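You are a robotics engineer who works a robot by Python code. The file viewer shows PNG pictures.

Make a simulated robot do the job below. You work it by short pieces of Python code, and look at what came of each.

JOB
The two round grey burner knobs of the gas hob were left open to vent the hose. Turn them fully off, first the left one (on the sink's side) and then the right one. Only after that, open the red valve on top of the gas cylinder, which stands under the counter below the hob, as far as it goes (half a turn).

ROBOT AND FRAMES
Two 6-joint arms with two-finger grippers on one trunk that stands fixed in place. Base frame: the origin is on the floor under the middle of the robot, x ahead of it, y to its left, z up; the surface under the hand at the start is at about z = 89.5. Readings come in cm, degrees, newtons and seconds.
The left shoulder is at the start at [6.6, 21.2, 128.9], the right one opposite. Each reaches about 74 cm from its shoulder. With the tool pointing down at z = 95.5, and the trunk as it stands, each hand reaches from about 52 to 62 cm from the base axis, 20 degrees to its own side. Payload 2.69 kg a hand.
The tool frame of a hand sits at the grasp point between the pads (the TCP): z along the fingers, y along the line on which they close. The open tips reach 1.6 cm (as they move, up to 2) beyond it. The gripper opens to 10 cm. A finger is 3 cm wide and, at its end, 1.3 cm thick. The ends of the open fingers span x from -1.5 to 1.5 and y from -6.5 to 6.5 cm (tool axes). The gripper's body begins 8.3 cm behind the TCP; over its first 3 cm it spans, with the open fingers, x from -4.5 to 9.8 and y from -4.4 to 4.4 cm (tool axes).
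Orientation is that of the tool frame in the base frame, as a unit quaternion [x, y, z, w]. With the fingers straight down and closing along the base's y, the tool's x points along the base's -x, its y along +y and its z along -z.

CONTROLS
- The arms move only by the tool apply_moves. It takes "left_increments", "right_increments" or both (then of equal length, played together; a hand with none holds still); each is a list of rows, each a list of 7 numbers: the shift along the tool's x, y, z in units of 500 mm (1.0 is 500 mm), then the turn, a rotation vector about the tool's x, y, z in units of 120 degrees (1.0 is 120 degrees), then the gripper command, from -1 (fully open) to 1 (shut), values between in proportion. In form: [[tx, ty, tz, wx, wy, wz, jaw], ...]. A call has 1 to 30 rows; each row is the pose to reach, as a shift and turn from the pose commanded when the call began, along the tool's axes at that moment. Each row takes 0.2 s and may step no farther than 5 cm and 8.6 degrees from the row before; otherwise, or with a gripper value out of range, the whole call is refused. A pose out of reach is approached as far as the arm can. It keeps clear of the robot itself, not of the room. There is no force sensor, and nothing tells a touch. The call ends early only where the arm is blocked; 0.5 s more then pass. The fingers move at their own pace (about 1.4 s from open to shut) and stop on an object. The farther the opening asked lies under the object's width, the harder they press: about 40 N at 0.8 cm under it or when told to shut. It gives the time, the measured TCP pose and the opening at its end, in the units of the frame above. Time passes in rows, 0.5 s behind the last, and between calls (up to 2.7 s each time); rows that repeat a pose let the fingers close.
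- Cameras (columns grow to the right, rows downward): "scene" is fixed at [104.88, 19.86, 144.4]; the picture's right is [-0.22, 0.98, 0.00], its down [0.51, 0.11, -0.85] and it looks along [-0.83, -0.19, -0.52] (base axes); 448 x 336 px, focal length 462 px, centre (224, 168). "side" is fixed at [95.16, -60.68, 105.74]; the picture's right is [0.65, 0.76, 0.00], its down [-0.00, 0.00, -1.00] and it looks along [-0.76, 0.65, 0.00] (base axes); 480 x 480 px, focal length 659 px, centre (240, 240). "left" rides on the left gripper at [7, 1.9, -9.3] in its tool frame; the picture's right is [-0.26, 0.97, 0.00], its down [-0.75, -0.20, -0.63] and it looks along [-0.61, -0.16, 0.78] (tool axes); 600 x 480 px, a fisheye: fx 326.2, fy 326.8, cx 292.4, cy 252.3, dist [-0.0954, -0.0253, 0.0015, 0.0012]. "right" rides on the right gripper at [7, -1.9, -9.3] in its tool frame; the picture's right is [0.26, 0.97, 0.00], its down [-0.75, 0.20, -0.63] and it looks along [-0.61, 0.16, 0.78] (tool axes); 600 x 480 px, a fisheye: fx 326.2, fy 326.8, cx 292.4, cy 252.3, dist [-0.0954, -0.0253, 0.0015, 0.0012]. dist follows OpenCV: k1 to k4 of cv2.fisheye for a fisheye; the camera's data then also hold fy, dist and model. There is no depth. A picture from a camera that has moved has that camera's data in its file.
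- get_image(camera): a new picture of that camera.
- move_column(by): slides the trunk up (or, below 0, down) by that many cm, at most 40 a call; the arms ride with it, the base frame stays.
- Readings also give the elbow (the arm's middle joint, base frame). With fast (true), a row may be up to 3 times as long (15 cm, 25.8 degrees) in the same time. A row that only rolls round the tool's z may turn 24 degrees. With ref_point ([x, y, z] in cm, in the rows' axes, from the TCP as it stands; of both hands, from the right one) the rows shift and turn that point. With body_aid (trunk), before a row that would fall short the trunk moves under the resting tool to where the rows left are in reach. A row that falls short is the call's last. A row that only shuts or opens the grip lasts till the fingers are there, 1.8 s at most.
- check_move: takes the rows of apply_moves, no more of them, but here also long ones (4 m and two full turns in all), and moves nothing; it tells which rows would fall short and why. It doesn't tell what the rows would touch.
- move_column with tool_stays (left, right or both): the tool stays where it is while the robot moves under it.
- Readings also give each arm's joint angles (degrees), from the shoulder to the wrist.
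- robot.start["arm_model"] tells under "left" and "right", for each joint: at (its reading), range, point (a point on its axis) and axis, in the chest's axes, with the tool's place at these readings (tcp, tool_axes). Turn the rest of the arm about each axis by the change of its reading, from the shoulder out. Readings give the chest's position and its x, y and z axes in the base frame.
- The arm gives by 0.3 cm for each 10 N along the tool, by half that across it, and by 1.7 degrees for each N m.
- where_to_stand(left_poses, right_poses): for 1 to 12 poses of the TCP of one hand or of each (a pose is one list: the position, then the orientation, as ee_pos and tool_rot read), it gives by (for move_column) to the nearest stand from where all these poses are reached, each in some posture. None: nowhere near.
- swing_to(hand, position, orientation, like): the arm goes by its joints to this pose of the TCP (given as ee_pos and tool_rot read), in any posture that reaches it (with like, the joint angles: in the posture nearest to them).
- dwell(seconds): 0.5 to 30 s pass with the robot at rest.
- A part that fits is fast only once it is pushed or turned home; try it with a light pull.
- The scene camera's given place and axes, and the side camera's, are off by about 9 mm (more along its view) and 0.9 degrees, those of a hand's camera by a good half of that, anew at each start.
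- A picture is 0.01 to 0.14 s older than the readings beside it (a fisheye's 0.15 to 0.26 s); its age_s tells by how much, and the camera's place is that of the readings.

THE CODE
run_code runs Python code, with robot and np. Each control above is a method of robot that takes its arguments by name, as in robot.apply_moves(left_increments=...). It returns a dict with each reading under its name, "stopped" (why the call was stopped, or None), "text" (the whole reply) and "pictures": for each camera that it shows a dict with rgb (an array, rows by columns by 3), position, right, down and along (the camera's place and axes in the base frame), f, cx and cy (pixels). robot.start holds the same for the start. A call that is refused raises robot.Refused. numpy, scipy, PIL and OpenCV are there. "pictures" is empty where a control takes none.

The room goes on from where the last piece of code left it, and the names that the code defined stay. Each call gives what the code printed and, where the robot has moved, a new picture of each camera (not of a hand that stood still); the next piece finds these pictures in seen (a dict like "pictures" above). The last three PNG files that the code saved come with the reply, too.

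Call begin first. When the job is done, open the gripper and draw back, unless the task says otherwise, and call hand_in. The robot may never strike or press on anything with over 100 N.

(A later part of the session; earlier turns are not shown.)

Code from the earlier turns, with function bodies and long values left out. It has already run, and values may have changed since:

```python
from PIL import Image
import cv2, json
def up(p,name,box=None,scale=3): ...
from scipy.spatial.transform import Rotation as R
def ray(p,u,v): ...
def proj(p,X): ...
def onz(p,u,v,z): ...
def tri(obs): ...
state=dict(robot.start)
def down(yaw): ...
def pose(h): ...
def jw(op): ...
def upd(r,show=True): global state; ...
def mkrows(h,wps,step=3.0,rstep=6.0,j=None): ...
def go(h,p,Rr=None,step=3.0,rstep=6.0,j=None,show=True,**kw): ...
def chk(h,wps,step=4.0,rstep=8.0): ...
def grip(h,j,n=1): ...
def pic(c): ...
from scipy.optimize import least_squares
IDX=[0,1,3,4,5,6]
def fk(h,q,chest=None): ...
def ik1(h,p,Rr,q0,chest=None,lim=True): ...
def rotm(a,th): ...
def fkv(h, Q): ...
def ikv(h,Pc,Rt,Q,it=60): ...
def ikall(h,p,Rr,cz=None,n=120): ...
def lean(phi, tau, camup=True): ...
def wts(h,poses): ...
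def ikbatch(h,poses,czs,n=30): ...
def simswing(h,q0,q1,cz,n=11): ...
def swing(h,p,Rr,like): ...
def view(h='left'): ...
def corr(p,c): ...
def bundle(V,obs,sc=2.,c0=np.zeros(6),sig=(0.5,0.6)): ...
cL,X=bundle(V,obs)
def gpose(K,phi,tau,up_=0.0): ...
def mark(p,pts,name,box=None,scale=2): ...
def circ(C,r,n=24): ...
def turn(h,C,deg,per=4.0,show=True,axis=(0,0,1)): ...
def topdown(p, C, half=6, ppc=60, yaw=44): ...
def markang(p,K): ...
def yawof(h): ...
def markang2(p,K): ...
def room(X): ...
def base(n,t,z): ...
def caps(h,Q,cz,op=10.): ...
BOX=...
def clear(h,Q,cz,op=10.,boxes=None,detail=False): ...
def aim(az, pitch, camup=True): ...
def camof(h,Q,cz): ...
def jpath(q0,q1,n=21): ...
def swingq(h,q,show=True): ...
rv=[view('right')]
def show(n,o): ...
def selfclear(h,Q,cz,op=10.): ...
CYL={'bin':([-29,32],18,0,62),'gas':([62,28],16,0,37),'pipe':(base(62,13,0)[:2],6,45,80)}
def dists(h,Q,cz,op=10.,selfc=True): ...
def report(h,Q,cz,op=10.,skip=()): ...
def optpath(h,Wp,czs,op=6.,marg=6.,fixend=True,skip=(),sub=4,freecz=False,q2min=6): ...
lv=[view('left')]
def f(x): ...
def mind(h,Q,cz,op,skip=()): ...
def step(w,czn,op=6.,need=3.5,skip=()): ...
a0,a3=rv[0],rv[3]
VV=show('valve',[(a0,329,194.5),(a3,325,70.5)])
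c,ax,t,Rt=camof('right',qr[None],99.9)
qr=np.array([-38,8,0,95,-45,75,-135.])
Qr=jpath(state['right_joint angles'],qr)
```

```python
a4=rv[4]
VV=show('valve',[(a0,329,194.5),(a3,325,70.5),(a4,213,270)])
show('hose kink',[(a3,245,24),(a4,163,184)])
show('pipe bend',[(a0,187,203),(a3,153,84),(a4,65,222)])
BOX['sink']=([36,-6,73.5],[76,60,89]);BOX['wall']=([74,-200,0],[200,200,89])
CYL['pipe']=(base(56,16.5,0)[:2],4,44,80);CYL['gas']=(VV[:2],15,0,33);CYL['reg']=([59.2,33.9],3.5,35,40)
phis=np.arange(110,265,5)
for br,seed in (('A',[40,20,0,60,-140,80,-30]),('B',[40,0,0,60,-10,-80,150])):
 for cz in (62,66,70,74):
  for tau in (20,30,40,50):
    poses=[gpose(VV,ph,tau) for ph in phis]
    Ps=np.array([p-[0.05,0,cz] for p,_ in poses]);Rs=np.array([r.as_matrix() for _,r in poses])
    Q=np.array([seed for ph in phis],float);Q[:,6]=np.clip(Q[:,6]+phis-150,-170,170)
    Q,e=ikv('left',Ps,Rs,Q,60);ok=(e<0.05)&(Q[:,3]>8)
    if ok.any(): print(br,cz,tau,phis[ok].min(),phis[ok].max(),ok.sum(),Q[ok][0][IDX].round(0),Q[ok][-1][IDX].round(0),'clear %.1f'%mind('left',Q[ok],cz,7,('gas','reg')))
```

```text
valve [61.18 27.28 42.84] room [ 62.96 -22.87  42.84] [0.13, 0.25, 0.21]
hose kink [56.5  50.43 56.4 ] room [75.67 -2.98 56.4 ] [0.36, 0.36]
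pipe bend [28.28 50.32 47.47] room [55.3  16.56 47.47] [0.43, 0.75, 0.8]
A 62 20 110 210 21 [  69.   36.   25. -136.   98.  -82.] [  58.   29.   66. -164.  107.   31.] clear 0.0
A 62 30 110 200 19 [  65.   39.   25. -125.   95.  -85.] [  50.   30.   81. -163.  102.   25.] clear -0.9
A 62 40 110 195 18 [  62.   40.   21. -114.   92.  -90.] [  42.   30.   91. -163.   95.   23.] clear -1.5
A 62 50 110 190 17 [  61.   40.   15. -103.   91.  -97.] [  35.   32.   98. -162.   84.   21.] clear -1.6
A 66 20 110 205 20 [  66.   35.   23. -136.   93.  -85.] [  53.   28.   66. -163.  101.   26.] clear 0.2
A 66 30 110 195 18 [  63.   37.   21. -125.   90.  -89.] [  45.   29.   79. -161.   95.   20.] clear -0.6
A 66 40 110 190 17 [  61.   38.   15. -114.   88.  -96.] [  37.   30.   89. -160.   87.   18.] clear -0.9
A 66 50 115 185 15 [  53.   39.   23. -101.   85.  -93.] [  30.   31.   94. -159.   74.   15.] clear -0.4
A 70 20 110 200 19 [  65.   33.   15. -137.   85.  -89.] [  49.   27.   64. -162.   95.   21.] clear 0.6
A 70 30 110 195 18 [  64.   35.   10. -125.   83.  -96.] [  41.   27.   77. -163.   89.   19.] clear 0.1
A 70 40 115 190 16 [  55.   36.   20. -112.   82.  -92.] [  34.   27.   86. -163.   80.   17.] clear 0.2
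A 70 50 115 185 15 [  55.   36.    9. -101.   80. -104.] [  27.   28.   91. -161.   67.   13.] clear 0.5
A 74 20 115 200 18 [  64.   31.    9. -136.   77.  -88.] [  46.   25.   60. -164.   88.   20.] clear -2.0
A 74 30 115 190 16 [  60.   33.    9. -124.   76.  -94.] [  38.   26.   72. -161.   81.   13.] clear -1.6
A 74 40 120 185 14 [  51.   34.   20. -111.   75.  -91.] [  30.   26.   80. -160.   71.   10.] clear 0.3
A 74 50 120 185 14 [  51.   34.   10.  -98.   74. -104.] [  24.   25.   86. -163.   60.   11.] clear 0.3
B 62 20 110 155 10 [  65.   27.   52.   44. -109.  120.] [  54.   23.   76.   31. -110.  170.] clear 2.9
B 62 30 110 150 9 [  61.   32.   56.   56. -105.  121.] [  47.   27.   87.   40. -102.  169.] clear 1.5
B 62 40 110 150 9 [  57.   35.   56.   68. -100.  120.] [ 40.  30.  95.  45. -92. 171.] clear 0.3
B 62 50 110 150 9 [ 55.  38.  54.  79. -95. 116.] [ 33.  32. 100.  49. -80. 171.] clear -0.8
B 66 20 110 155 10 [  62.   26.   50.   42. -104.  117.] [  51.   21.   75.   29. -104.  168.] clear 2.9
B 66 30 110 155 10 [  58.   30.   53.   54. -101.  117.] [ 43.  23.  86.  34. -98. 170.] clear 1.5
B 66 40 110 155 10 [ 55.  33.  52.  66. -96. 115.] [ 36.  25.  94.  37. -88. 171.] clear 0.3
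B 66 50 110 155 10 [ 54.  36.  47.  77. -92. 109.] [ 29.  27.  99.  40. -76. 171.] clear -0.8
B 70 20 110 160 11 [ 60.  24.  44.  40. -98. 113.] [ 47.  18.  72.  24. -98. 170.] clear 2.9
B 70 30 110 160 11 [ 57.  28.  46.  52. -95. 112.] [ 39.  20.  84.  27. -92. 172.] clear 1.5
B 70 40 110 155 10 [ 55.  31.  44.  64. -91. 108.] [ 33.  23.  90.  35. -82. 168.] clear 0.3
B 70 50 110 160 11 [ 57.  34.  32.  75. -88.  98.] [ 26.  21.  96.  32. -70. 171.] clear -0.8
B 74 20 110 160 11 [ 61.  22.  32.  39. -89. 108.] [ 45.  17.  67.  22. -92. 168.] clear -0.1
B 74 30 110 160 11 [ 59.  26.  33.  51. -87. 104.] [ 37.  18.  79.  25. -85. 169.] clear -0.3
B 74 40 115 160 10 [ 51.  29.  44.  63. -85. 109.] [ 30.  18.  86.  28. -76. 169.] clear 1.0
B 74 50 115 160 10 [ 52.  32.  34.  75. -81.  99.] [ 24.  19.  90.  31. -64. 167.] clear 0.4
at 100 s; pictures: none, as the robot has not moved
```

```python
p,Rr=gpose(VV,165,25,7);p=p+[-3,0,0]
qg,e=ik1('left',p,Rr,[48,30,0,65,-150,100,-15],chest=[0.03,0,68]);print(qg.round(0),e,report('left',qg,68,7))
for ph in range(120,205,10):
    q,e=ik1('left',*gpose(VV,ph,20),[55,30,0,50,-150,95,ph-185],chest=[0.03,0,68]);print(ph,q.round(0),round(e,2),report('left',q,68,7.5,skip=('gas',)))
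qn=np.array(state['left_joint angles'])
Wp=[qn,[-18,8,0,72,-140,42,-35],[-10,10,0,78,-142,45,-30],[0,12,0,82,-145,50,-25],[10,16,0,85,-148,58,-20],[22,22,0,85,-150,75,-15],qg]
czs=[99.9,92,85,78,72,68,68]
Wn,Q,cz=optpath('left',Wp,czs,op=7,skip=('reg',))
for w,c in zip(Wn,czs):
    t,Rt,pts=fk('left',w,[0,0,c]);print(c,w.round(0),'tcp',t.round(0),'z',Rt.apply([0,0,1]).round(1),'elb',pts[3].round(0),'wr',pts[5].round(0))
print(report('left',Q,cz,7))
print(report('right',[state['right_joint angles']]*4,[90,80,72,66]))
```

```text
[  47.   39.    0.   78. -137.  101.   -7.] 3.3756226911693986e-14 ['ua/apron 6.3@0', 'wr/sink 1.0@0', 'ua/pipe 5.5@0']
120 [  59.   34.    0.   32. -136.   91.  -72.] 0.0 ['ua/apron 5.4@0', 'ua/sink 3.9@0', 'wr/wall 1.1@0', 'f2/reg 3.0@0']
130 [  56.   34.    0.   41. -136.   91.  -58.] 0.0 ['ua/apron 5.8@0', 'ua/sink 4.8@0', 'wr/wall 2.0@0', 'f2/reg 2.4@0']
140 [  53.   34.    0.   48. -138.   91.  -45.] 0.0 ['ua/apron 6.0@0', 'ua/sink 5.4@0', 'wr/wall 3.1@0', 'f2/reg 1.9@0']
150 [  51.   34.    0.   53. -140.   91.  -33.] 0.0 ['ua/apron 6.2@0', 'ua/sink 5.9@0', 'wr/wall 4.1@0', 'f2/reg 1.5@0']
160 [  50.   33.    0.   58. -144.   92.  -21.] 0.0 ['sh/apron 6.3@0', 'ua/sink 6.2@0', 'wr/wall 5.2@0', 'f2/reg 1.2@0']
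170 [  49.   32.    0.   61. -148.   93.  -10.] 0.0 ['sh/apron 6.3@0', 'ua/sink 6.4@0', 'f2/wall 5.9@0', 'f2/reg 1.2@0']
180 [  49.   30.    0.   64. -152.   94.    1.] 0.0 ['sh/apron 6.3@0', 'ua/sink 6.5@0', 'f2/wall 6.5@0', 'f2/reg 1.2@0']
190 [  50.   29.    0.   65. -157.   96.   11.] 0.0 ['sh/apron 6.3@0', 'ua/sink 6.6@0', 'cam/wall 6.0@0', 'f2/reg 1.2@0']
200 [  50.   27.    0.   65. -162.   98.   21.] 0.0 ['sh/apron 6.3@0', 'ua/sink 6.7@0', 'cam/wall 5.4@0', 'f2/reg 1.2@0']
99.9 [ -24.    8.    0.   63. -139.   42.  -38.] tcp [16. 18. 36.] z [ 0.1 -0.3 -0.9] elb [-3. 25. 73.] wr [13. 24. 55.]
92 [ -28.    7.    0.   72. -133.   43.  -34.] tcp [18. 17. 31.] z [ 0.2 -0.3 -0.9] elb [-5. 24. 66.] wr [13. 24. 50.]
85 [ -26.    7.    0.   80. -126.   46.  -30.] tcp [24. 15. 29.] z [ 0.4 -0.4 -0.8] elb [-4. 24. 58.] wr [17. 24. 46.]
78 [ -26.    9.    0.   86. -119.   53.  -25.] tcp [26. 14. 27.] z [ 0.4 -0.6 -0.7] elb [-4. 25. 51.] wr [18. 25. 42.]
72 [  -8.   11.    0.   93. -116.   66.  -20.] tcp [37. 10. 32.] z [ 0.4 -0.7 -0.6] elb [ 5. 27. 44.] wr [29. 25. 44.]
68 [  24.   14.    0.   91. -121.   81.  -14.] tcp [50.  6. 43.] z [ 0.3 -0.7 -0.6] elb [22. 27. 44.] wr [42. 21. 55.]
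68 [  47.   39.    0.   78. -137.  101.   -7.] tcp [58. 27. 50.] z [ 0.4 -0.1 -0.9] elb [30. 36. 56.] wr [49. 30. 69.]
['sh/apron 4.6@13', 'sh/top 4.7@9', 'wr/sink 1.0@24', 'ua/bin 5.8@7', 'f2/gas 6.0@19', 'ua/pipe 5.5@24', 'f2/reg 6.1@23', 'f2/plate 6.4@12']
['fa/chest 6.5@0', 'wr/plate 6.6@3']
at 100 s; pictures: none, as the robot has not moved
```

```python
p=VV+[-4,-3.5,7];Rr=lean(170,28)
qg,e=ik1('left',p,Rr,[48,30,0,65,-150,100,-15],chest=[0.03,0,68]);print(qg.round(0),e,report('left',qg,68,7))
Wp=[qn,[-22,8,0,72,-136,43,-35],[-18,8,0,80,-130,46,-30],[-12,9,0,86,-125,53,-25],[0,11,0,92,-122,66,-20],[24,16,0,92,-128,85,-14],[38,22,0,85,-138,97,-8],qg]
czs=[99.9,92,85,78,72,68,68,68]
Wn,Q,cz=optpath('left',Wp,czs,op=7,skip=('reg',),marg=5.5)
for w,c in zip(Wn,czs):
    t,Rt,pts=fk('left',w,[0,0,c]);print(c,w.round(0),'tcp',t.round(0),'z',Rt.apply([0,0,1]).round(1),'elb',pts[3].round(0),'wr',pts[5].round(0))
print(report('left',Q,cz,7))
for w,c in zip(Wn[1:5],czs[1:5]): step(w,c)
```

```text
[  45.   34.    0.   87. -143.  103.    3.] 1.617361290388277e-14 ['sh/apron 6.4@0', 'wr/sink 2.7@0']
99.9 [ -24.    8.    0.   63. -139.   42.  -38.] tcp [16. 18. 36.] z [ 0.1 -0.3 -0.9] elb [-3. 25. 73.] wr [13. 24. 55.]
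92 [ -23.    8.    0.   71. -135.   47.  -34.] tcp [20. 17. 31.] z [ 0.2 -0.4 -0.9] elb [-3. 25. 65.] wr [16. 25. 50.]
85 [ -23.    9.    0.   78. -131.   53.  -29.] tcp [23. 16. 28.] z [ 0.2 -0.5 -0.9] elb [-3. 25. 58.] wr [18. 25. 45.]
78 [ -21.   10.    0.   85. -128.   61.  -24.] tcp [26. 14. 25.] z [ 0.2 -0.5 -0.8] elb [-1. 26. 51.] wr [21. 25. 42.]
72 [  -3.   11.    0.   90. -126.   71.  -18.] tcp [38. 10. 29.] z [ 0.3 -0.6 -0.7] elb [ 8. 27. 44.] wr [32. 23. 44.]
68 [  20.   12.    0.   93. -126.   82.  -12.] tcp [47.  6. 39.] z [ 0.3 -0.7 -0.6] elb [20. 26. 42.] wr [41. 20. 52.]
68 [  34.   18.    0.   90. -133.   93.   -5.] tcp [52. 10. 43.] z [ 0.4 -0.5 -0.8] elb [26. 28. 47.] wr [45. 20. 60.]
68 [  45.   34.    0.   87. -143.  103.    3.] tcp [57. 24. 50.] z [ 0.5 -0.1 -0.9] elb [30. 34. 54.] wr [48. 25. 68.]
['sh/apron 4.4@13', 'sh/top 4.6@10', 'wr/sink 2.7@28', 'ua/bin 7.0@8', 'f2/gas 5.5@22', 'f2/plate 5.5@11']
clearance arm-first 5.8 trunk-first 5.8 right 3.3
Traceback (most recent call last):
  File "code48", line 10, in <module>
    for w,c in zip(Wn[1:5],czs[1:5]): step(w,c)
                                      ~~~~^^^^^
  File "code42", line 11, in step
    if max(dA,dB)<need or dr<need: raise RuntimeError('too tight')
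                                   ^^^^^^^^^^^^^^^^^^^^^^^^^^^^^^^
RuntimeError: too tight
at 100 s; pictures: none, as the robot has not moved
```

```python
qr=np.array([-38,8,0,95,-48,86,-128.])
Qr=jpath(state['right_joint angles'],qr)
print(report('right',Qr,99.9),report('right',[qr]*4,[99,90,80,66]))
swingq('right',qr)
for w,c in zip(Wn[1:5],czs[1:5]): step(w,c,need=3.3)
rv.append(view('right'))
```

```text
['f1/right 3.2@0', 'fa/chest 6.5@0'] ['f1/right 5.4@0', 'fa/chest 6.6@0', 'wr/plate 6.6@3']
right stopped None [20.72, -15.49, 73.8] [-38.3, 7.7, 0.0, 95.5, -48.3, 85.5, -127.9] joint err 0.5 chest [0.06, 0.14, 99.89]
clearance arm-first 5.8 trunk-first 5.8 right 5.0
left stopped None [19.97, 17.1, 38.88] [-23.1, 8.6, 0.0, 70.7, -135.0, 47.2, -33.3] joint err 0.3 chest [0.05, 0.15, 99.89]
chest [-0.03, 0.18, 91.95] L [19.9, 17.02, 31.1] R [20.76, -15.55, 65.87]
clearance arm-first 5.5 trunk-first 3.2 right 10.1
left stopped None [22.6, 15.69, 34.83] [-23.4, 9.3, 0.0, 78.4, -130.8, 53.2, -28.4] joint err 0.3 chest [-0.03, 0.18, 91.95]
chest [-0.11, 0.01, 85.74] L [22.5, 15.74, 28.61] R [20.69, -15.45, 59.79]
clearance arm-first 5.4 trunk-first 0.4 right 12.4
left stopped None [25.7, 13.7, 32.92] [-20.9, 9.8, 0.0, 85.1, -127.8, 60.6, -23.7] joint err 0.3 chest [-0.11, 0.01, 85.75]
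chest [0.01, -0.02, 78.14] L [25.76, 13.77, 25.19] R [20.65, -15.62, 52.1]
clearance arm-first 4.9 trunk-first 3.0 right 12.2
left stopped None [37.97, 10.07, 35.41] [-2.9, 10.6, 0.0, 90.1, -125.8, 71.2, -17.2] joint err 0.7 chest [-0.0, -0.02, 78.14]
chest [-0.02, -0.06, 71.86] L [37.84, 10.1, 29.31] R [20.63, -15.46, 45.79]
at 111 s; pictures: scene, right, left, side
```

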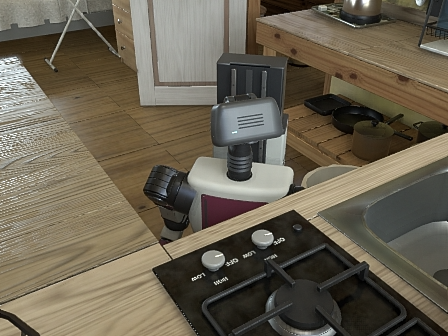

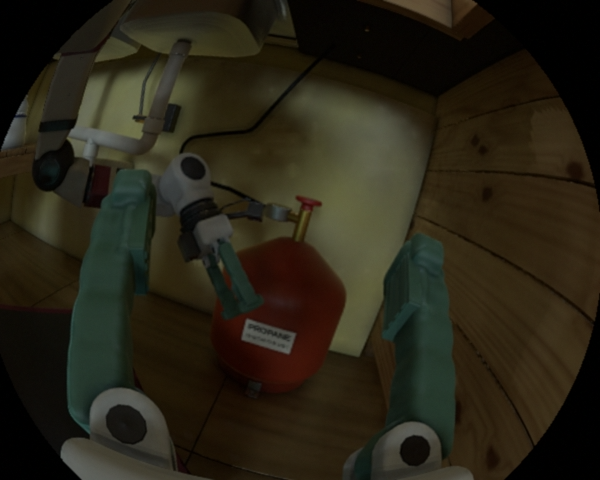

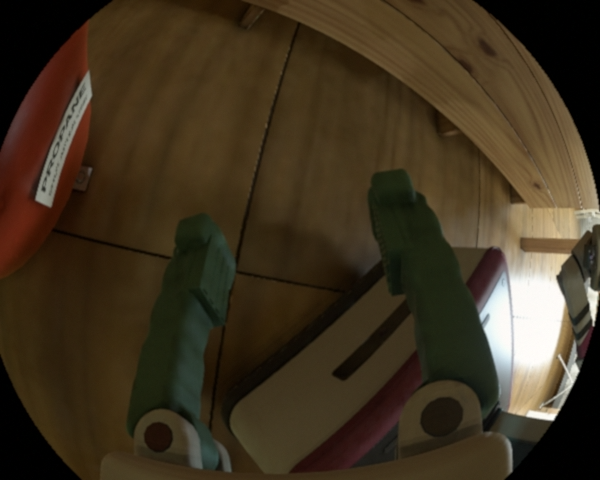

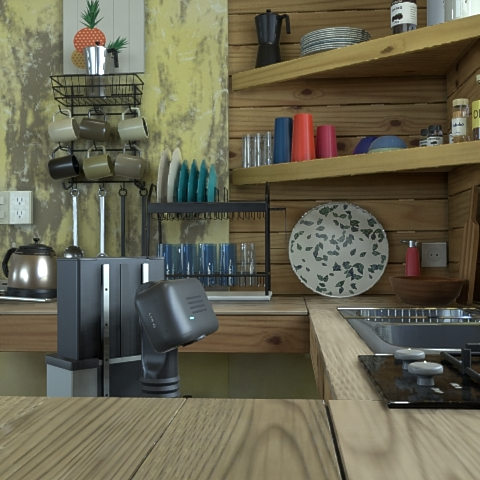

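```python
a5=rv[-1]
show('sink rear corner',[(a4,152,114),(a5,256,55)])
show('drain',[(a4,90,111),(a5,185,41)])
VV=show('valve',[(a0,329,194.5),(a3,325,70.5),(a4,213,270),(a5,309,198.5)])
for u,w in((262,48),(268,25),(240,12),(130,30)): print(room(onz(a5,u,w,75.5)))
up(a5,'b.png',(240,170,350,260),8)
for w,c in zip(Wn[5:7],czs[5:7]): step(w,c,need=3.3)
lv.append(view('left'));rv.append(view('right'))
def bright(p,g=0.6):
    q=dict(p);q['rgb']=(255*(np.asarray(p['rgb'])/255.)**g).astype('uint8');return q
up(bright(lv[-1]),'a.png',None,2)
```

```text
sink rear corner [46.03 44.24 74.46] room [63.84 -0.15 74.46] [1.38, 1.38]
drain [29.31 48.45 73.81] room [54.74 14.49 73.81] [0.3, 0.3]
valve [61.05 27.11 42.96] room [ 62.74 -22.9   42.96] [0.17, 0.21, 0.24, 0.1]
[61.62 -3.16 75.5 ]
[46.71 -7.53 75.5 ]
[41.05 -3.31 75.5 ]
[46.01 27.58 75.5 ]
clearance arm-first 5.7 trunk-first 4.8 right 8.5
left stopped None [47.46, 5.92, 42.78] [19.6, 11.7, 0.0, 93.1, -126.1, 82.1, -11.8] joint err 0.2 chest [-0.02, -0.06, 71.86]
chest [-0.04, 0.0, 68.26] L [47.37, 5.97, 39.0] R [20.67, -15.44, 42.07]
clearance arm-first 6.0 trunk-first 5.8 right 8.3
left stopped None [52.24, 9.62, 43.62] [33.6, 17.9, 0.0, 90.6, -133.1, 92.6, -4.9] joint err 0.2 chest [-0.04, 0.0, 68.25]
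chest [-0.04, 0.0, 68.25] L [52.24, 9.62, 43.62] R [20.67, -15.43, 42.05]
at 116 s; pictures: scene, right, left, side, b.png, a.png
```

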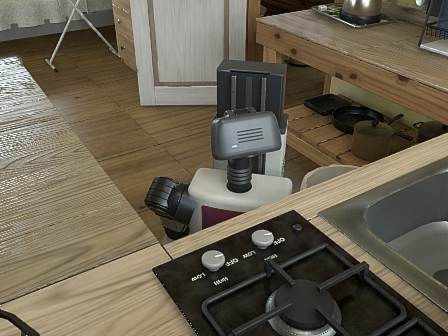

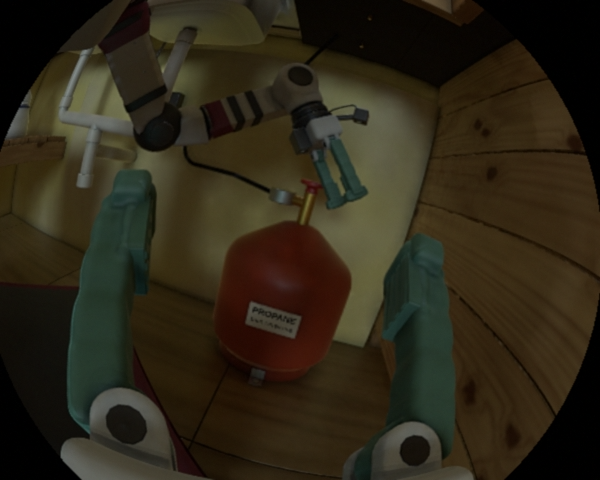

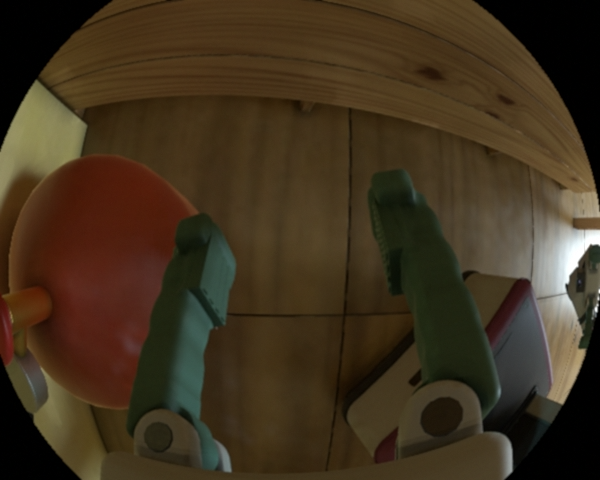

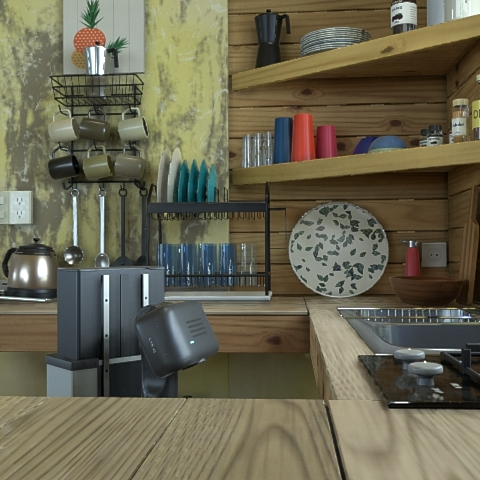

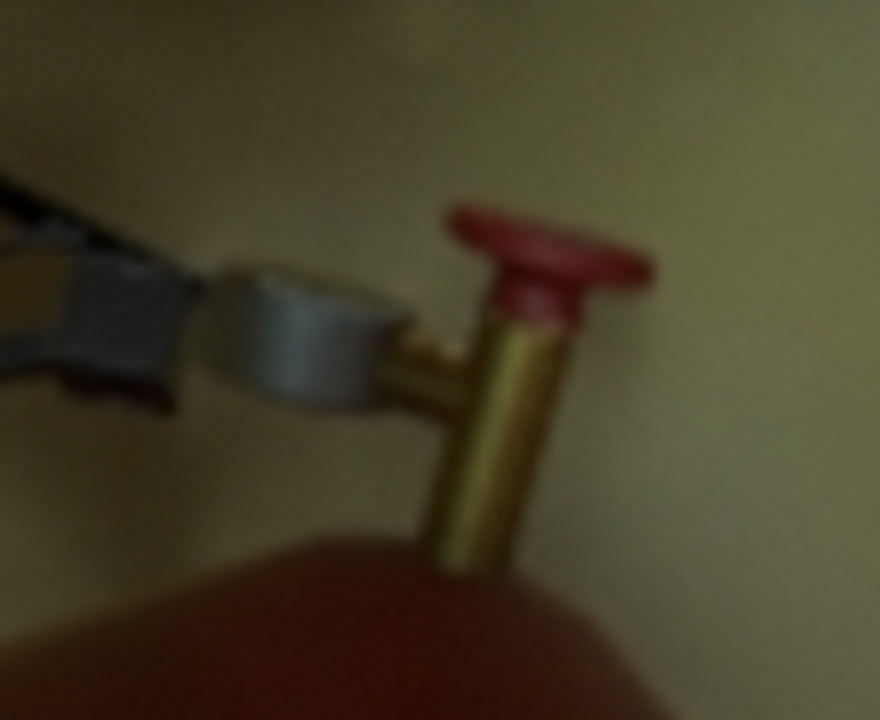

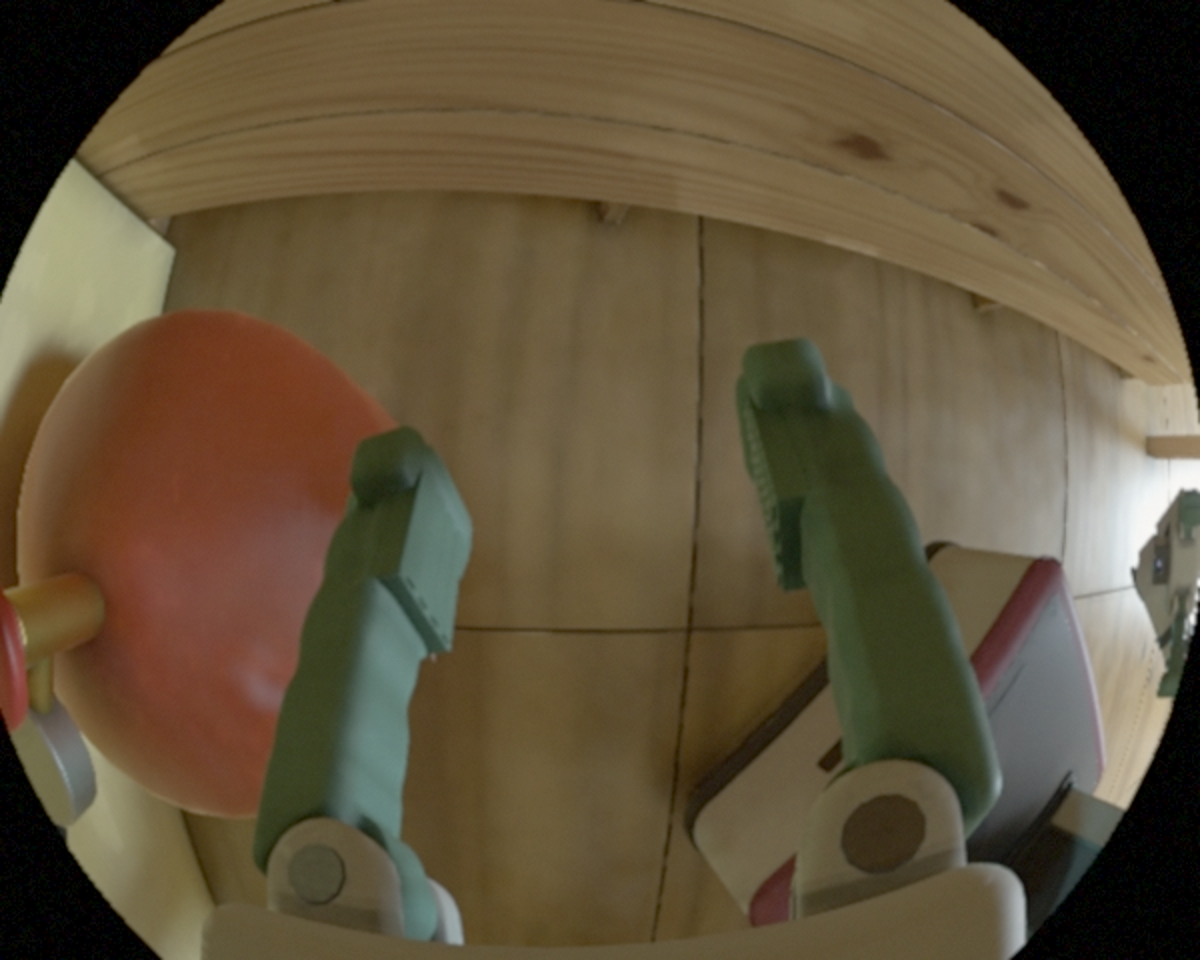

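```python
def gosafe(p,Rr,need=2.5,skip=(),**kw):
    h='left';p0,R0=pose(h);q=np.array(state['left_joint angles']);Qs=[]
    rvv=(R0.inv()*Rr).as_rotvec()
    for a_ in np.linspace(0,1,7)[1:]:
        q,e=ik1(h,p0+(np.array(p)-p0)*a_,R0*R.from_rotvec(rvv*a_),q);Qs.append(q)
        if e>.1: raise RuntimeError('ik %s %s'%(q,e))
    cz=state['chest position'][2];d=mind(h,Qs,cz,max(state['left_opening'],5*(1-kw.get('j',1))),skip)
    if d<need: raise RuntimeError('tight %s'%report(h,Qs,cz,8))
    rows=mkrows(h,[(p,Rr)],4,8);c=robot.check_move(left_increments=rows)
    if 'short' in c['text']: raise RuntimeError(c['text'])
    kw.setdefault('step',2.);kw.setdefault('rstep',5.)
    r=go(h,p,Rr,show=False,**kw)
    print('at',state['left_ee_pos'],state['left_joint angles'],'op',state['left_opening'],'chest',state['chest position'],'clear %.1f'%d,r['stopped'])
    return r
BOX['sink']=([36,-5,74],[76,60,89])
gosafe([54,15,49.5],lean(150,35),j=jw(8.))
gosafe(VV+[-3,-3,6.5],lean(170,28))
lv.append(view('left'));up(bright(lv[-1],.7),'a.png',None,2)
gosafe(VV+[-1,-2,5.5],lean(135,25))
lv.append(view('left'));up(bright(lv[-1],.7),'b.png',None,2)
gosafe(VV+[-.5,-.5,5],lean(185,25))
lv.append(view('left'));up(bright(lv[-1],.7),'c.png',None,2)
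```

```text
at [53.97, 14.92, 49.67] [40.2, 25.1, 0.0, 99.1, -140.3, 101.4, -6.4] op 7.94 chest [-0.04, 0.0, 68.25] clear 6.5 None
at [58.02, 23.99, 49.45] [45.5, 33.7, 0.0, 84.2, -143.1, 100.1, 1.4] op 7.94 chest [-0.05, 0.01, 68.25] clear 4.3 None
at [60.1, 25.39, 48.53] [53.1, 35.9, 0.0, 57.4, -131.1, 96.3, -43.6] op 7.94 chest [-0.05, 0.0, 68.25] clear 4.2 None
at [60.5, 26.45, 47.87] [49.4, 31.6, 0.0, 74.7, -152.9, 99.3, 10.3] op 7.94 chest [-0.04, -0.01, 68.25] clear 5.0 None
at 124 s; pictures: scene, left, side, a.png, b.png, c.png
```

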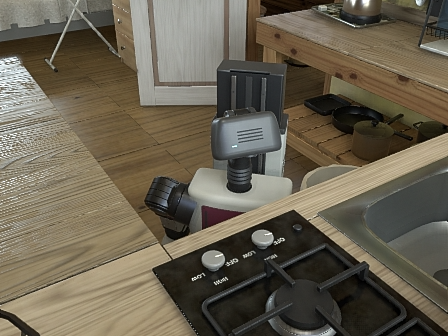

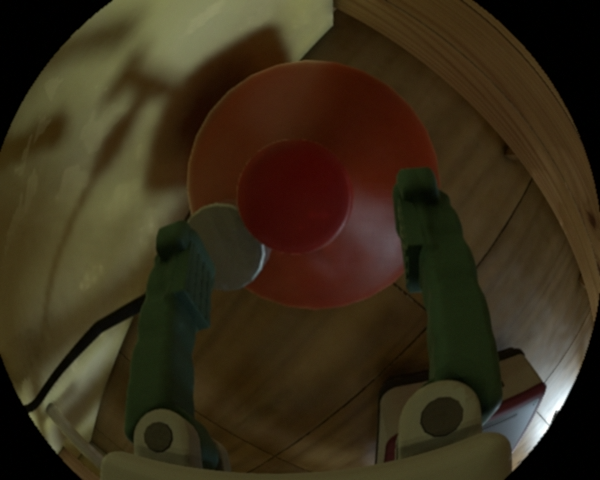

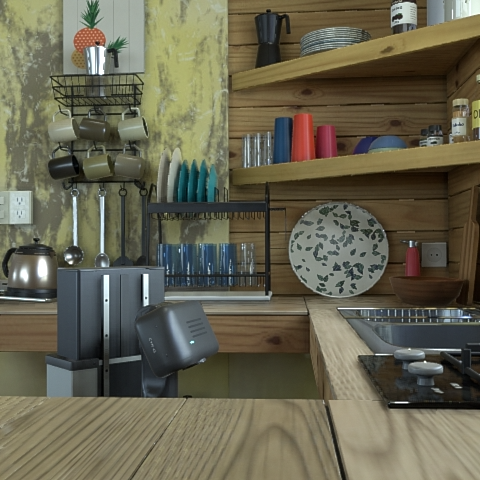

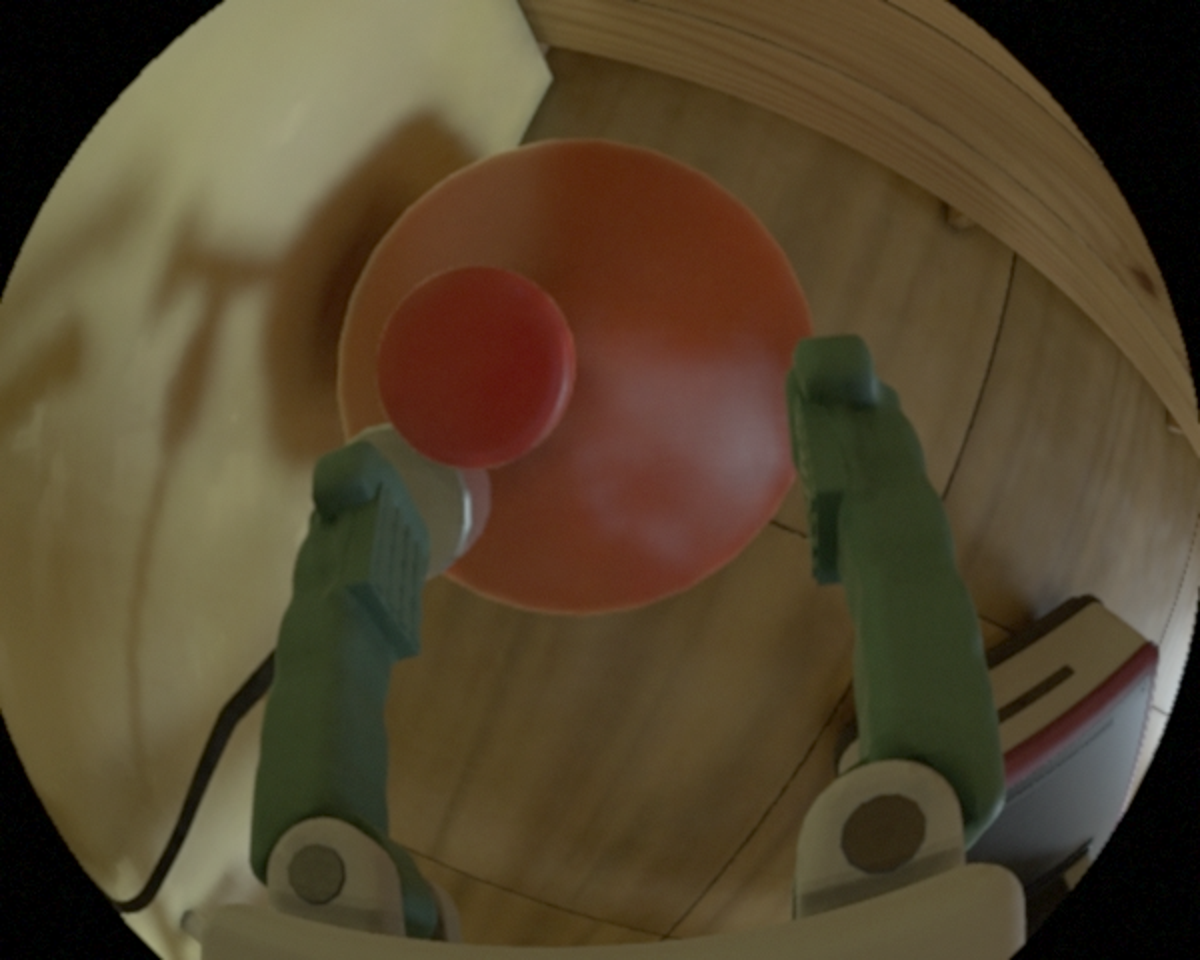

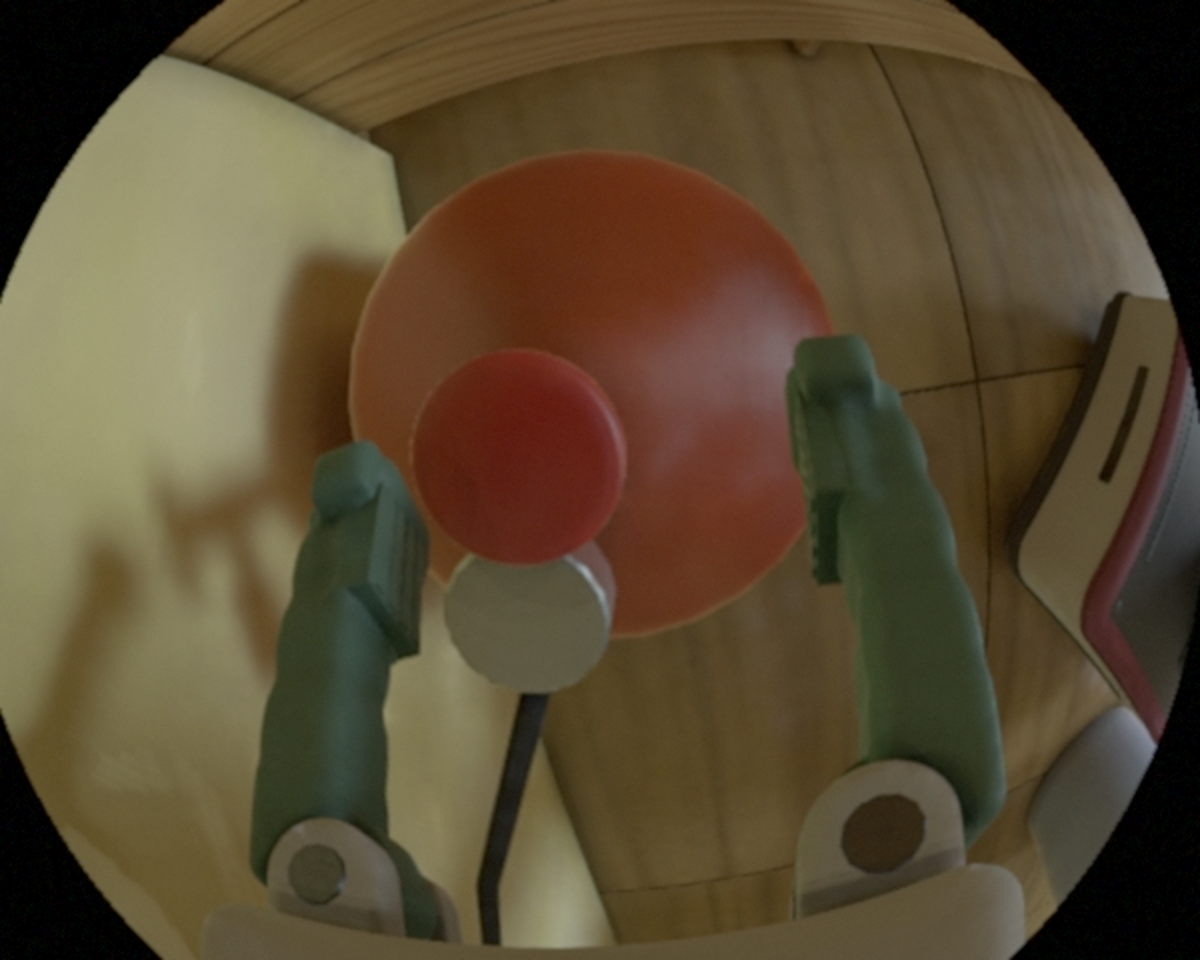

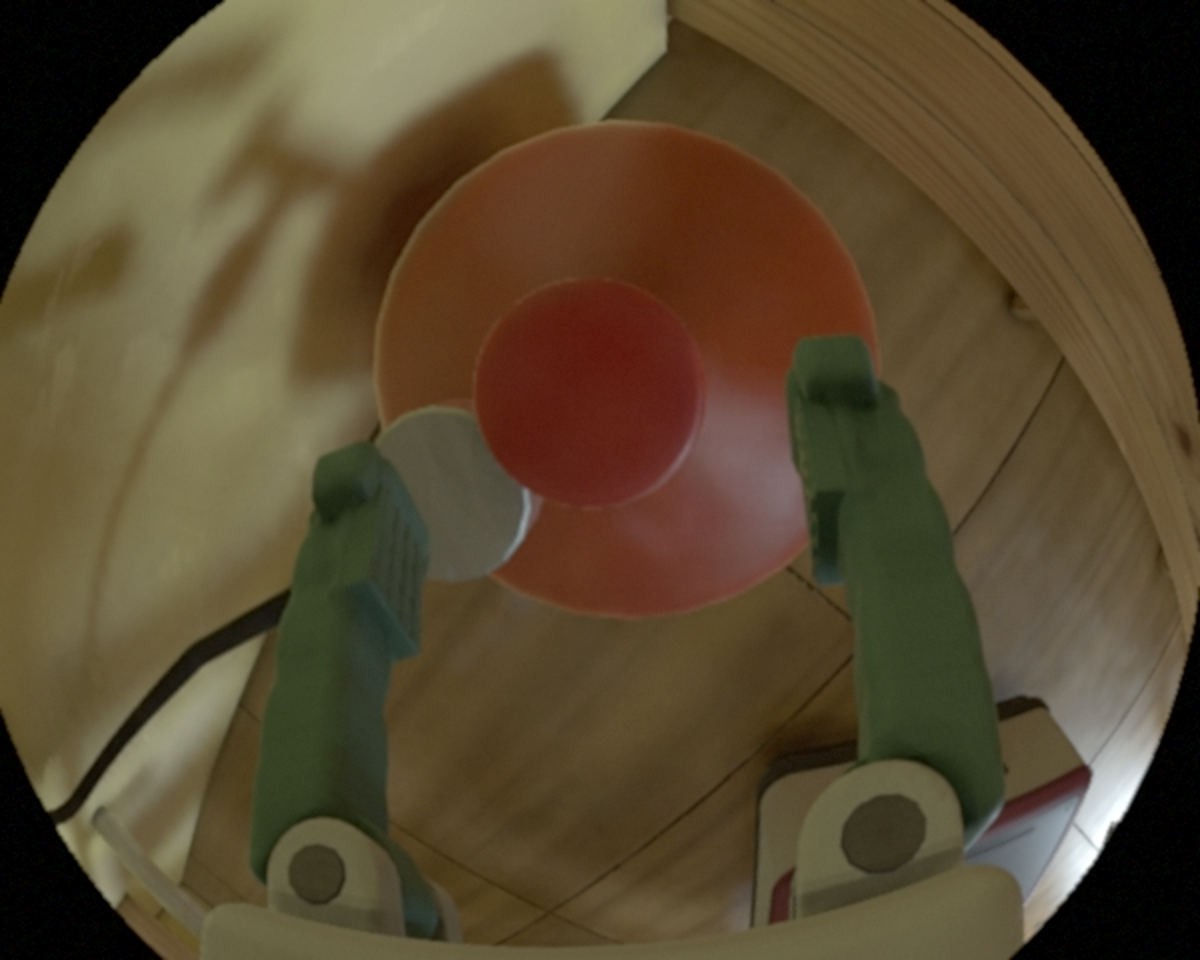

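```python
LA,LB,LC=[corr(x,cL) for x in lv[-3:]]
rimV=[(LA,[(378,370),(477,266),(577,360),(470,469)]),(LB,[(411,455),(520,349),(627,458),(520,564)]),(LC,[(474,390),(590,279),(706,395),(592,508)])]
def f(x):
    res=[]
    for p,uv in rimV:
        for u,w in uv: res.append((np.linalg.norm(onz(p,u/2-.5,w/2-.5,x[2])[:2]-x[:2])-x[3]))
    return np.array(res)
r=least_squares(f,[61,27,42.7,2.7]);print(r.x,r.fun.round(2))
for z in(42,42.5,43,43.5):
    rr=least_squares(lambda y:f([y[0],y[1],z,y[2]]),[61,27,2.7]);print(z,rr.x,np.sqrt(np.mean(rr.fun**2)).round(3))
VC=r.x[:3].copy()
def tex(p,C,half=3.2,ppc=60):
    im=topdown(p,C,half,ppc).astype('float32');g=im.sum(2)
    hp=cv2.GaussianBlur(g,(0,0),4)/cv2.GaussianBlur(g,(0,0),25)-1
    return np.clip(128+hp*2500,0,255).astype('uint8')
Image.fromarray(np.hstack([tex(p,VC) for p in(LA,LB,LC)])).save('a.png')
rv.append(view('right'))
tp,tR=pose('left');op=state['left_opening']
fing=[tp+tR.apply([x,s_*(op/2+.65),1.7]) for x in(-1.5,1.5) for s_ in(-1,1)]
mark(bright(rv[-1]),fing+circ(VC,r.x[3],12),'b.png',(250,110,370,230),8)
```

```text
[62.3  26.8  43.52  3.03] [ 0.01  0.06  0.09 -0.08  0.03 -0.01  0.03 -0.    0.03 -0.1  -0.08  0.02]
42 [62.37 27.15  3.3 ] 0.141
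42.5 [62.35 27.04  3.21] 0.104
43 [62.33 26.92  3.12] 0.073
43.5 [62.3  26.8   3.03] 0.058
at 125 s; pictures: scene, side, a.png, b.png
```

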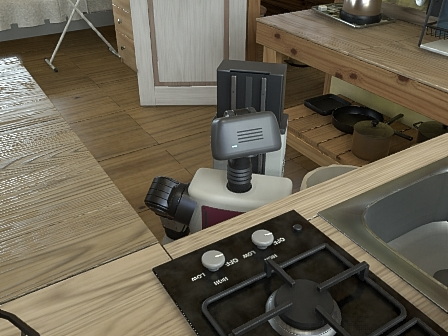

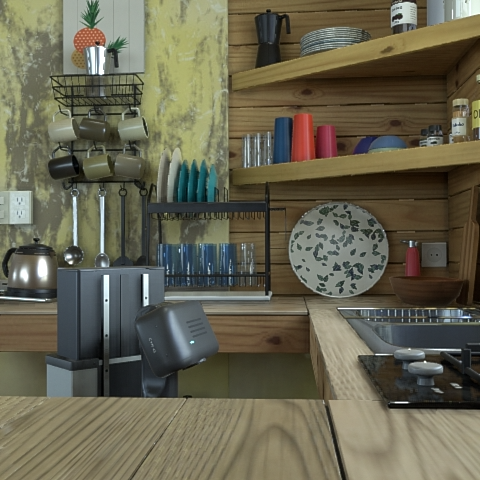

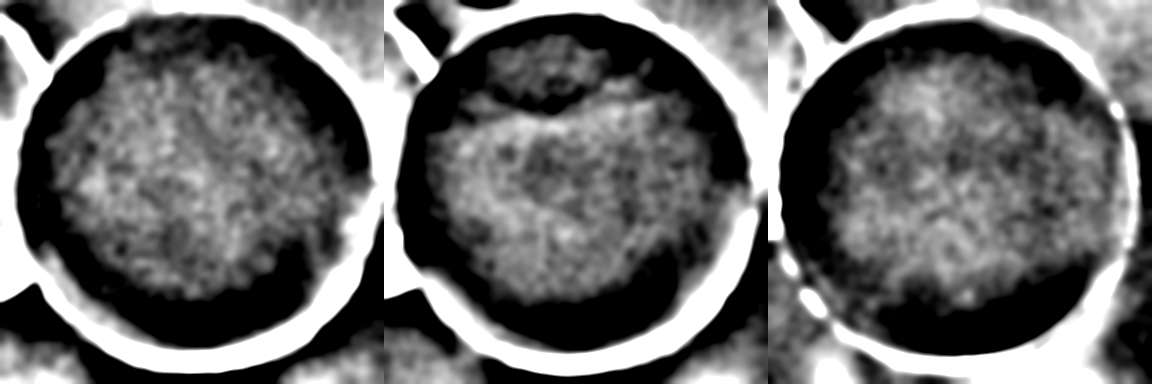

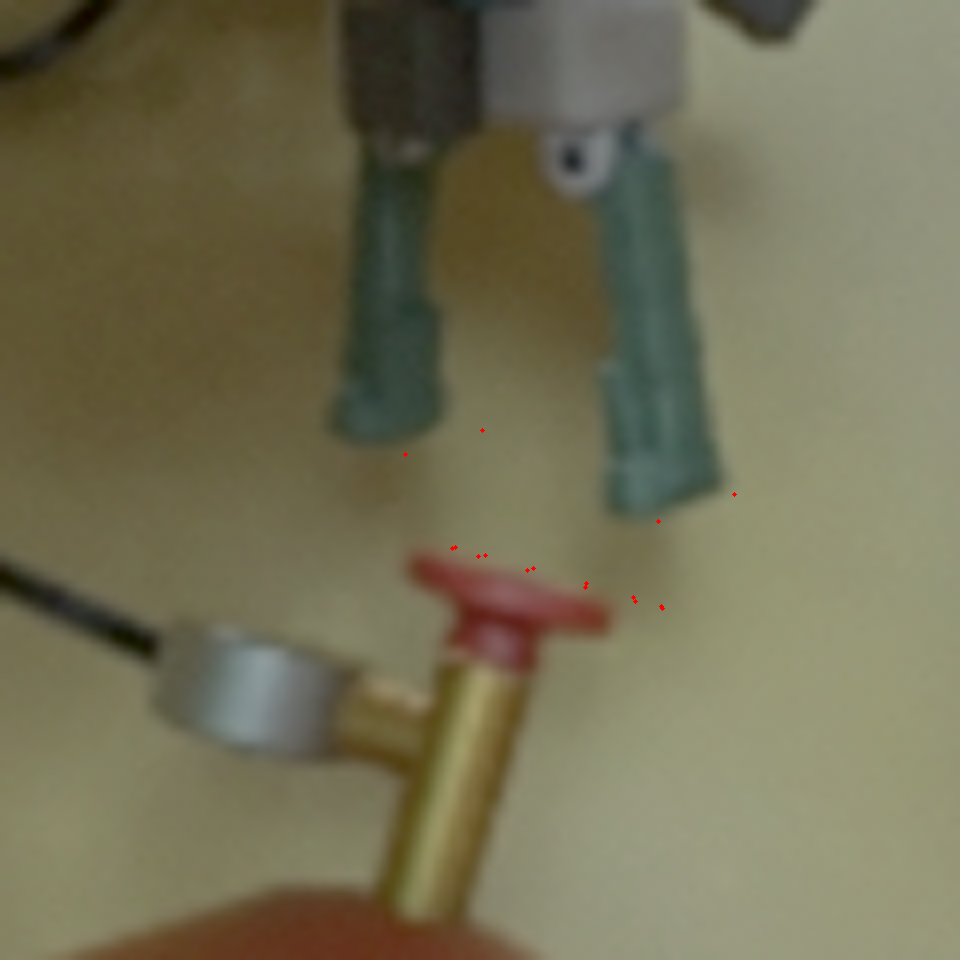

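```python
VC=np.array([62.33,26.93,42.9])
from scipy.ndimage import map_coordinates,gaussian_filter1d
def avgview(h='left',n=4):
    p=view(h);acc=np.asarray(p['rgb']).astype(float)
    for i in range(n-1): acc+=np.asarray(pic(h)['rgb'])
    p['rgbf']=acc/n;p['rgb']=np.round(acc/n).astype('uint8');return p
def profile(p,C,r0=2.6,r1=3.6,N=360):
    im=np.asarray(p.get('rgbf',p['rgb'])).astype(float)
    th=np.radians(np.arange(N)*360/N);rs=np.linspace(r0,r1,61)
    Xs=C+np.stack([np.cos(th)[:,None]*rs,np.sin(th)[:,None]*rs,0*th[:,None]*rs],-1)
    uv=proj(p,Xs)
    S=np.stack([map_coordinates(im[...,k],[uv[...,1],uv[...,0]],order=3) for k in range(3)],-1)
    return th,rs,S
th,rs,S=profile(LC,VC)
ims=[]
for p in(LA,LB,LC):
    th,rs,S=profile(p,VC,N=720)
    ims.append(cv2.resize(np.clip(255*(np.clip(S,0,255)/140.)**.6,0,255).transpose(1,0,2).astype('uint8'),(1440,300)))
Image.fromarray(np.vstack(ims)).save('a.png')
```

```text
at 125 s; pictures: a.png
```

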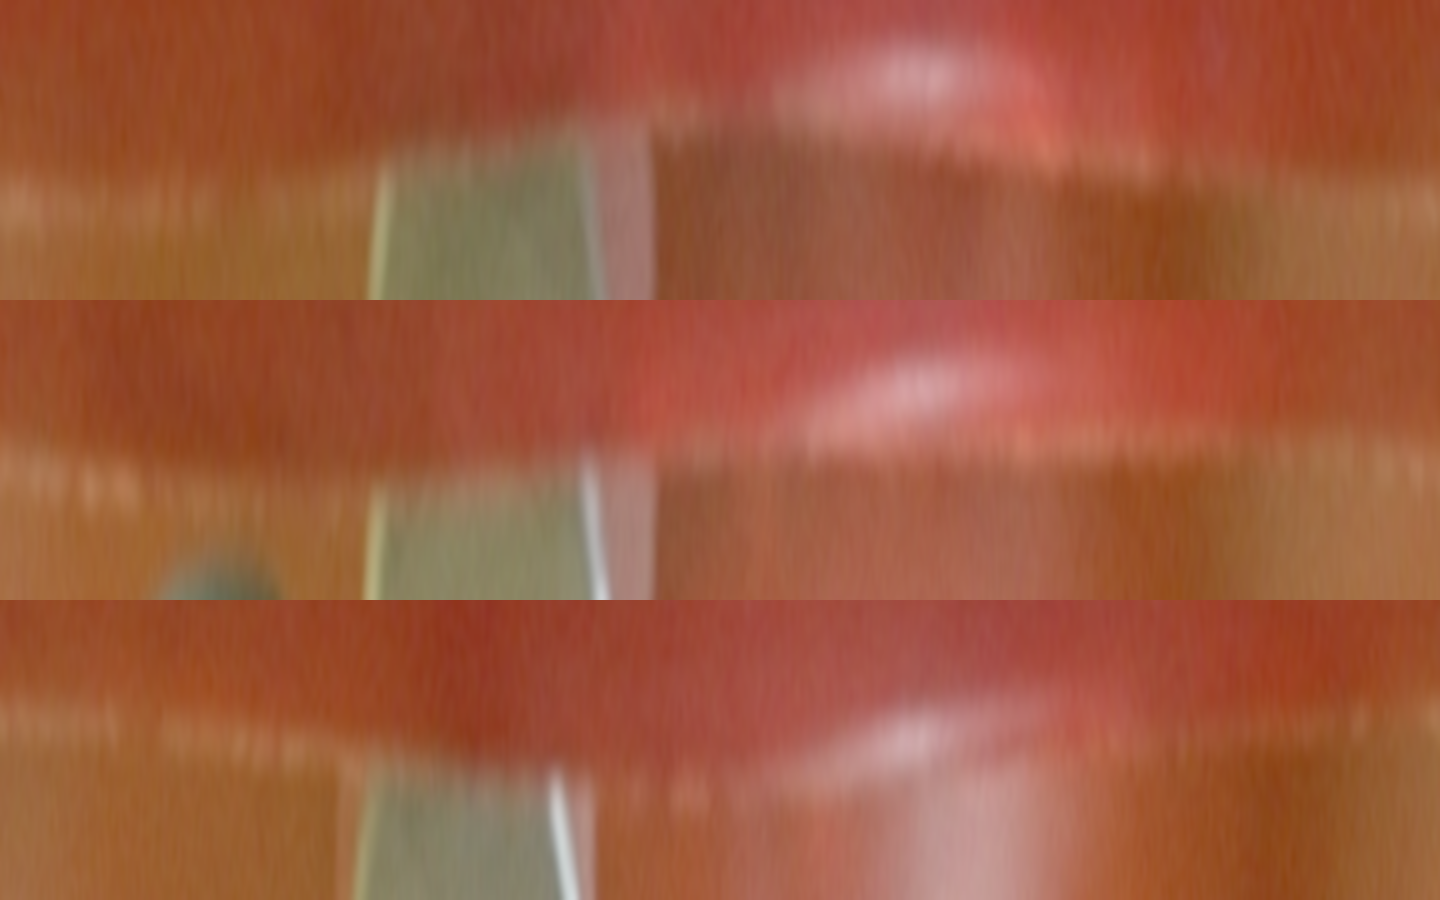

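```python
CYL['gas']=(VC[:2],15,0,33);CYL['reg']=([60.3,33.6],3.2,35,39.5);BOX['wall']=([77,-200,0],[200,200,89])
def vpose(phi,tau=22,up_=0.0,zc=0.2):
    Rr=lean(phi,tau)
    return VC+[0,0,up_]-Rr.apply([0,0,zc]),Rr
for ph in (125,130,135,160,190,195,200):
    q,e=ik1('left',*vpose(ph),[55,30,0,50,-150,95,ph-185]);print(ph,q.round(0),round(e,2),report('left',q,68.25,8,skip=('gas',)))
gosafe(*vpose(135,up_=4),need=1.5)
gosafe(*vpose(135,up_=0),need=0.3,step=1.)
pv=corr(avgview('left',1),cL);tp,tR=pose('left');print(vpose(135)[0])
mark(bright(pv),circ(VC,3.05)+[VC,tp],'a.png',(120,80,500,400),3)
rv.append(view('right'));up(bright(rv[-1]),'b.png',(250,120,370,240),8)
x1=np.asarray(pic('left')['rgb']).astype(float);x2=np.asarray(pic('left')['rgb']).astype(float);print('noise',np.std((x1-x2)[200:280,260:340]))
```

```text
125 [  61.   33.    0.   28. -135.   86.  -68.] 0.0 ['ua/apron 5.1@0', 'ua/sink 3.9@0', 'wr/wall 4.2@0', 'f2/reg 3.5@0']
130 [  58.   33.    0.   34. -135.   86.  -61.] 0.0 ['ua/apron 5.3@0', 'ua/sink 4.5@0', 'wr/wall 4.6@0', 'f2/reg 3.2@0']
135 [  57.   33.    0.   38. -136.   86.  -54.] 0.0 ['ua/apron 5.5@0', 'ua/sink 4.9@0', 'wr/wall 5.1@0', 'f2/reg 2.9@0']
160 [  51.   32.    0.   54. -144.   87.  -23.] 0.0 ['ua/apron 6.1@0', 'ua/sink 6.3@0', 'f2/reg 1.8@0']
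190 [  51.   28.    0.   62. -158.   92.   11.] 0.0 ['sh/apron 6.1@0', 'ua/sink 6.8@0', 'f2/reg 1.5@0']
195 [  51.   27.    0.   62. -161.   93.   16.] 0.0 ['sh/apron 6.1@0', 'ua/sink 6.8@0', 'f2/reg 1.5@0']
200 [  52.   26.    0.   62. -163.   94.   21.] 0.0 ['sh/apron 6.1@0', 'ua/sink 6.8@0', 'f2/reg 1.5@0']
at [62.37, 27.01, 47.03] [59.3, 35.1, 0.0, 41.4, -135.8, 92.0, -51.5] op 7.94 chest [-0.04, 0.0, 68.25] clear 4.0 None
at [62.26, 26.89, 42.99] [56.5, 33.1, 0.0, 38.6, -136.4, 86.9, -54.2] op 7.94 chest [-0.04, 0.0, 68.25] clear 2.9 None
[62.28 26.98 43.09]
noise 1.1809583662265222
at 129 s; pictures: scene, left, side, a.png, b.png
```

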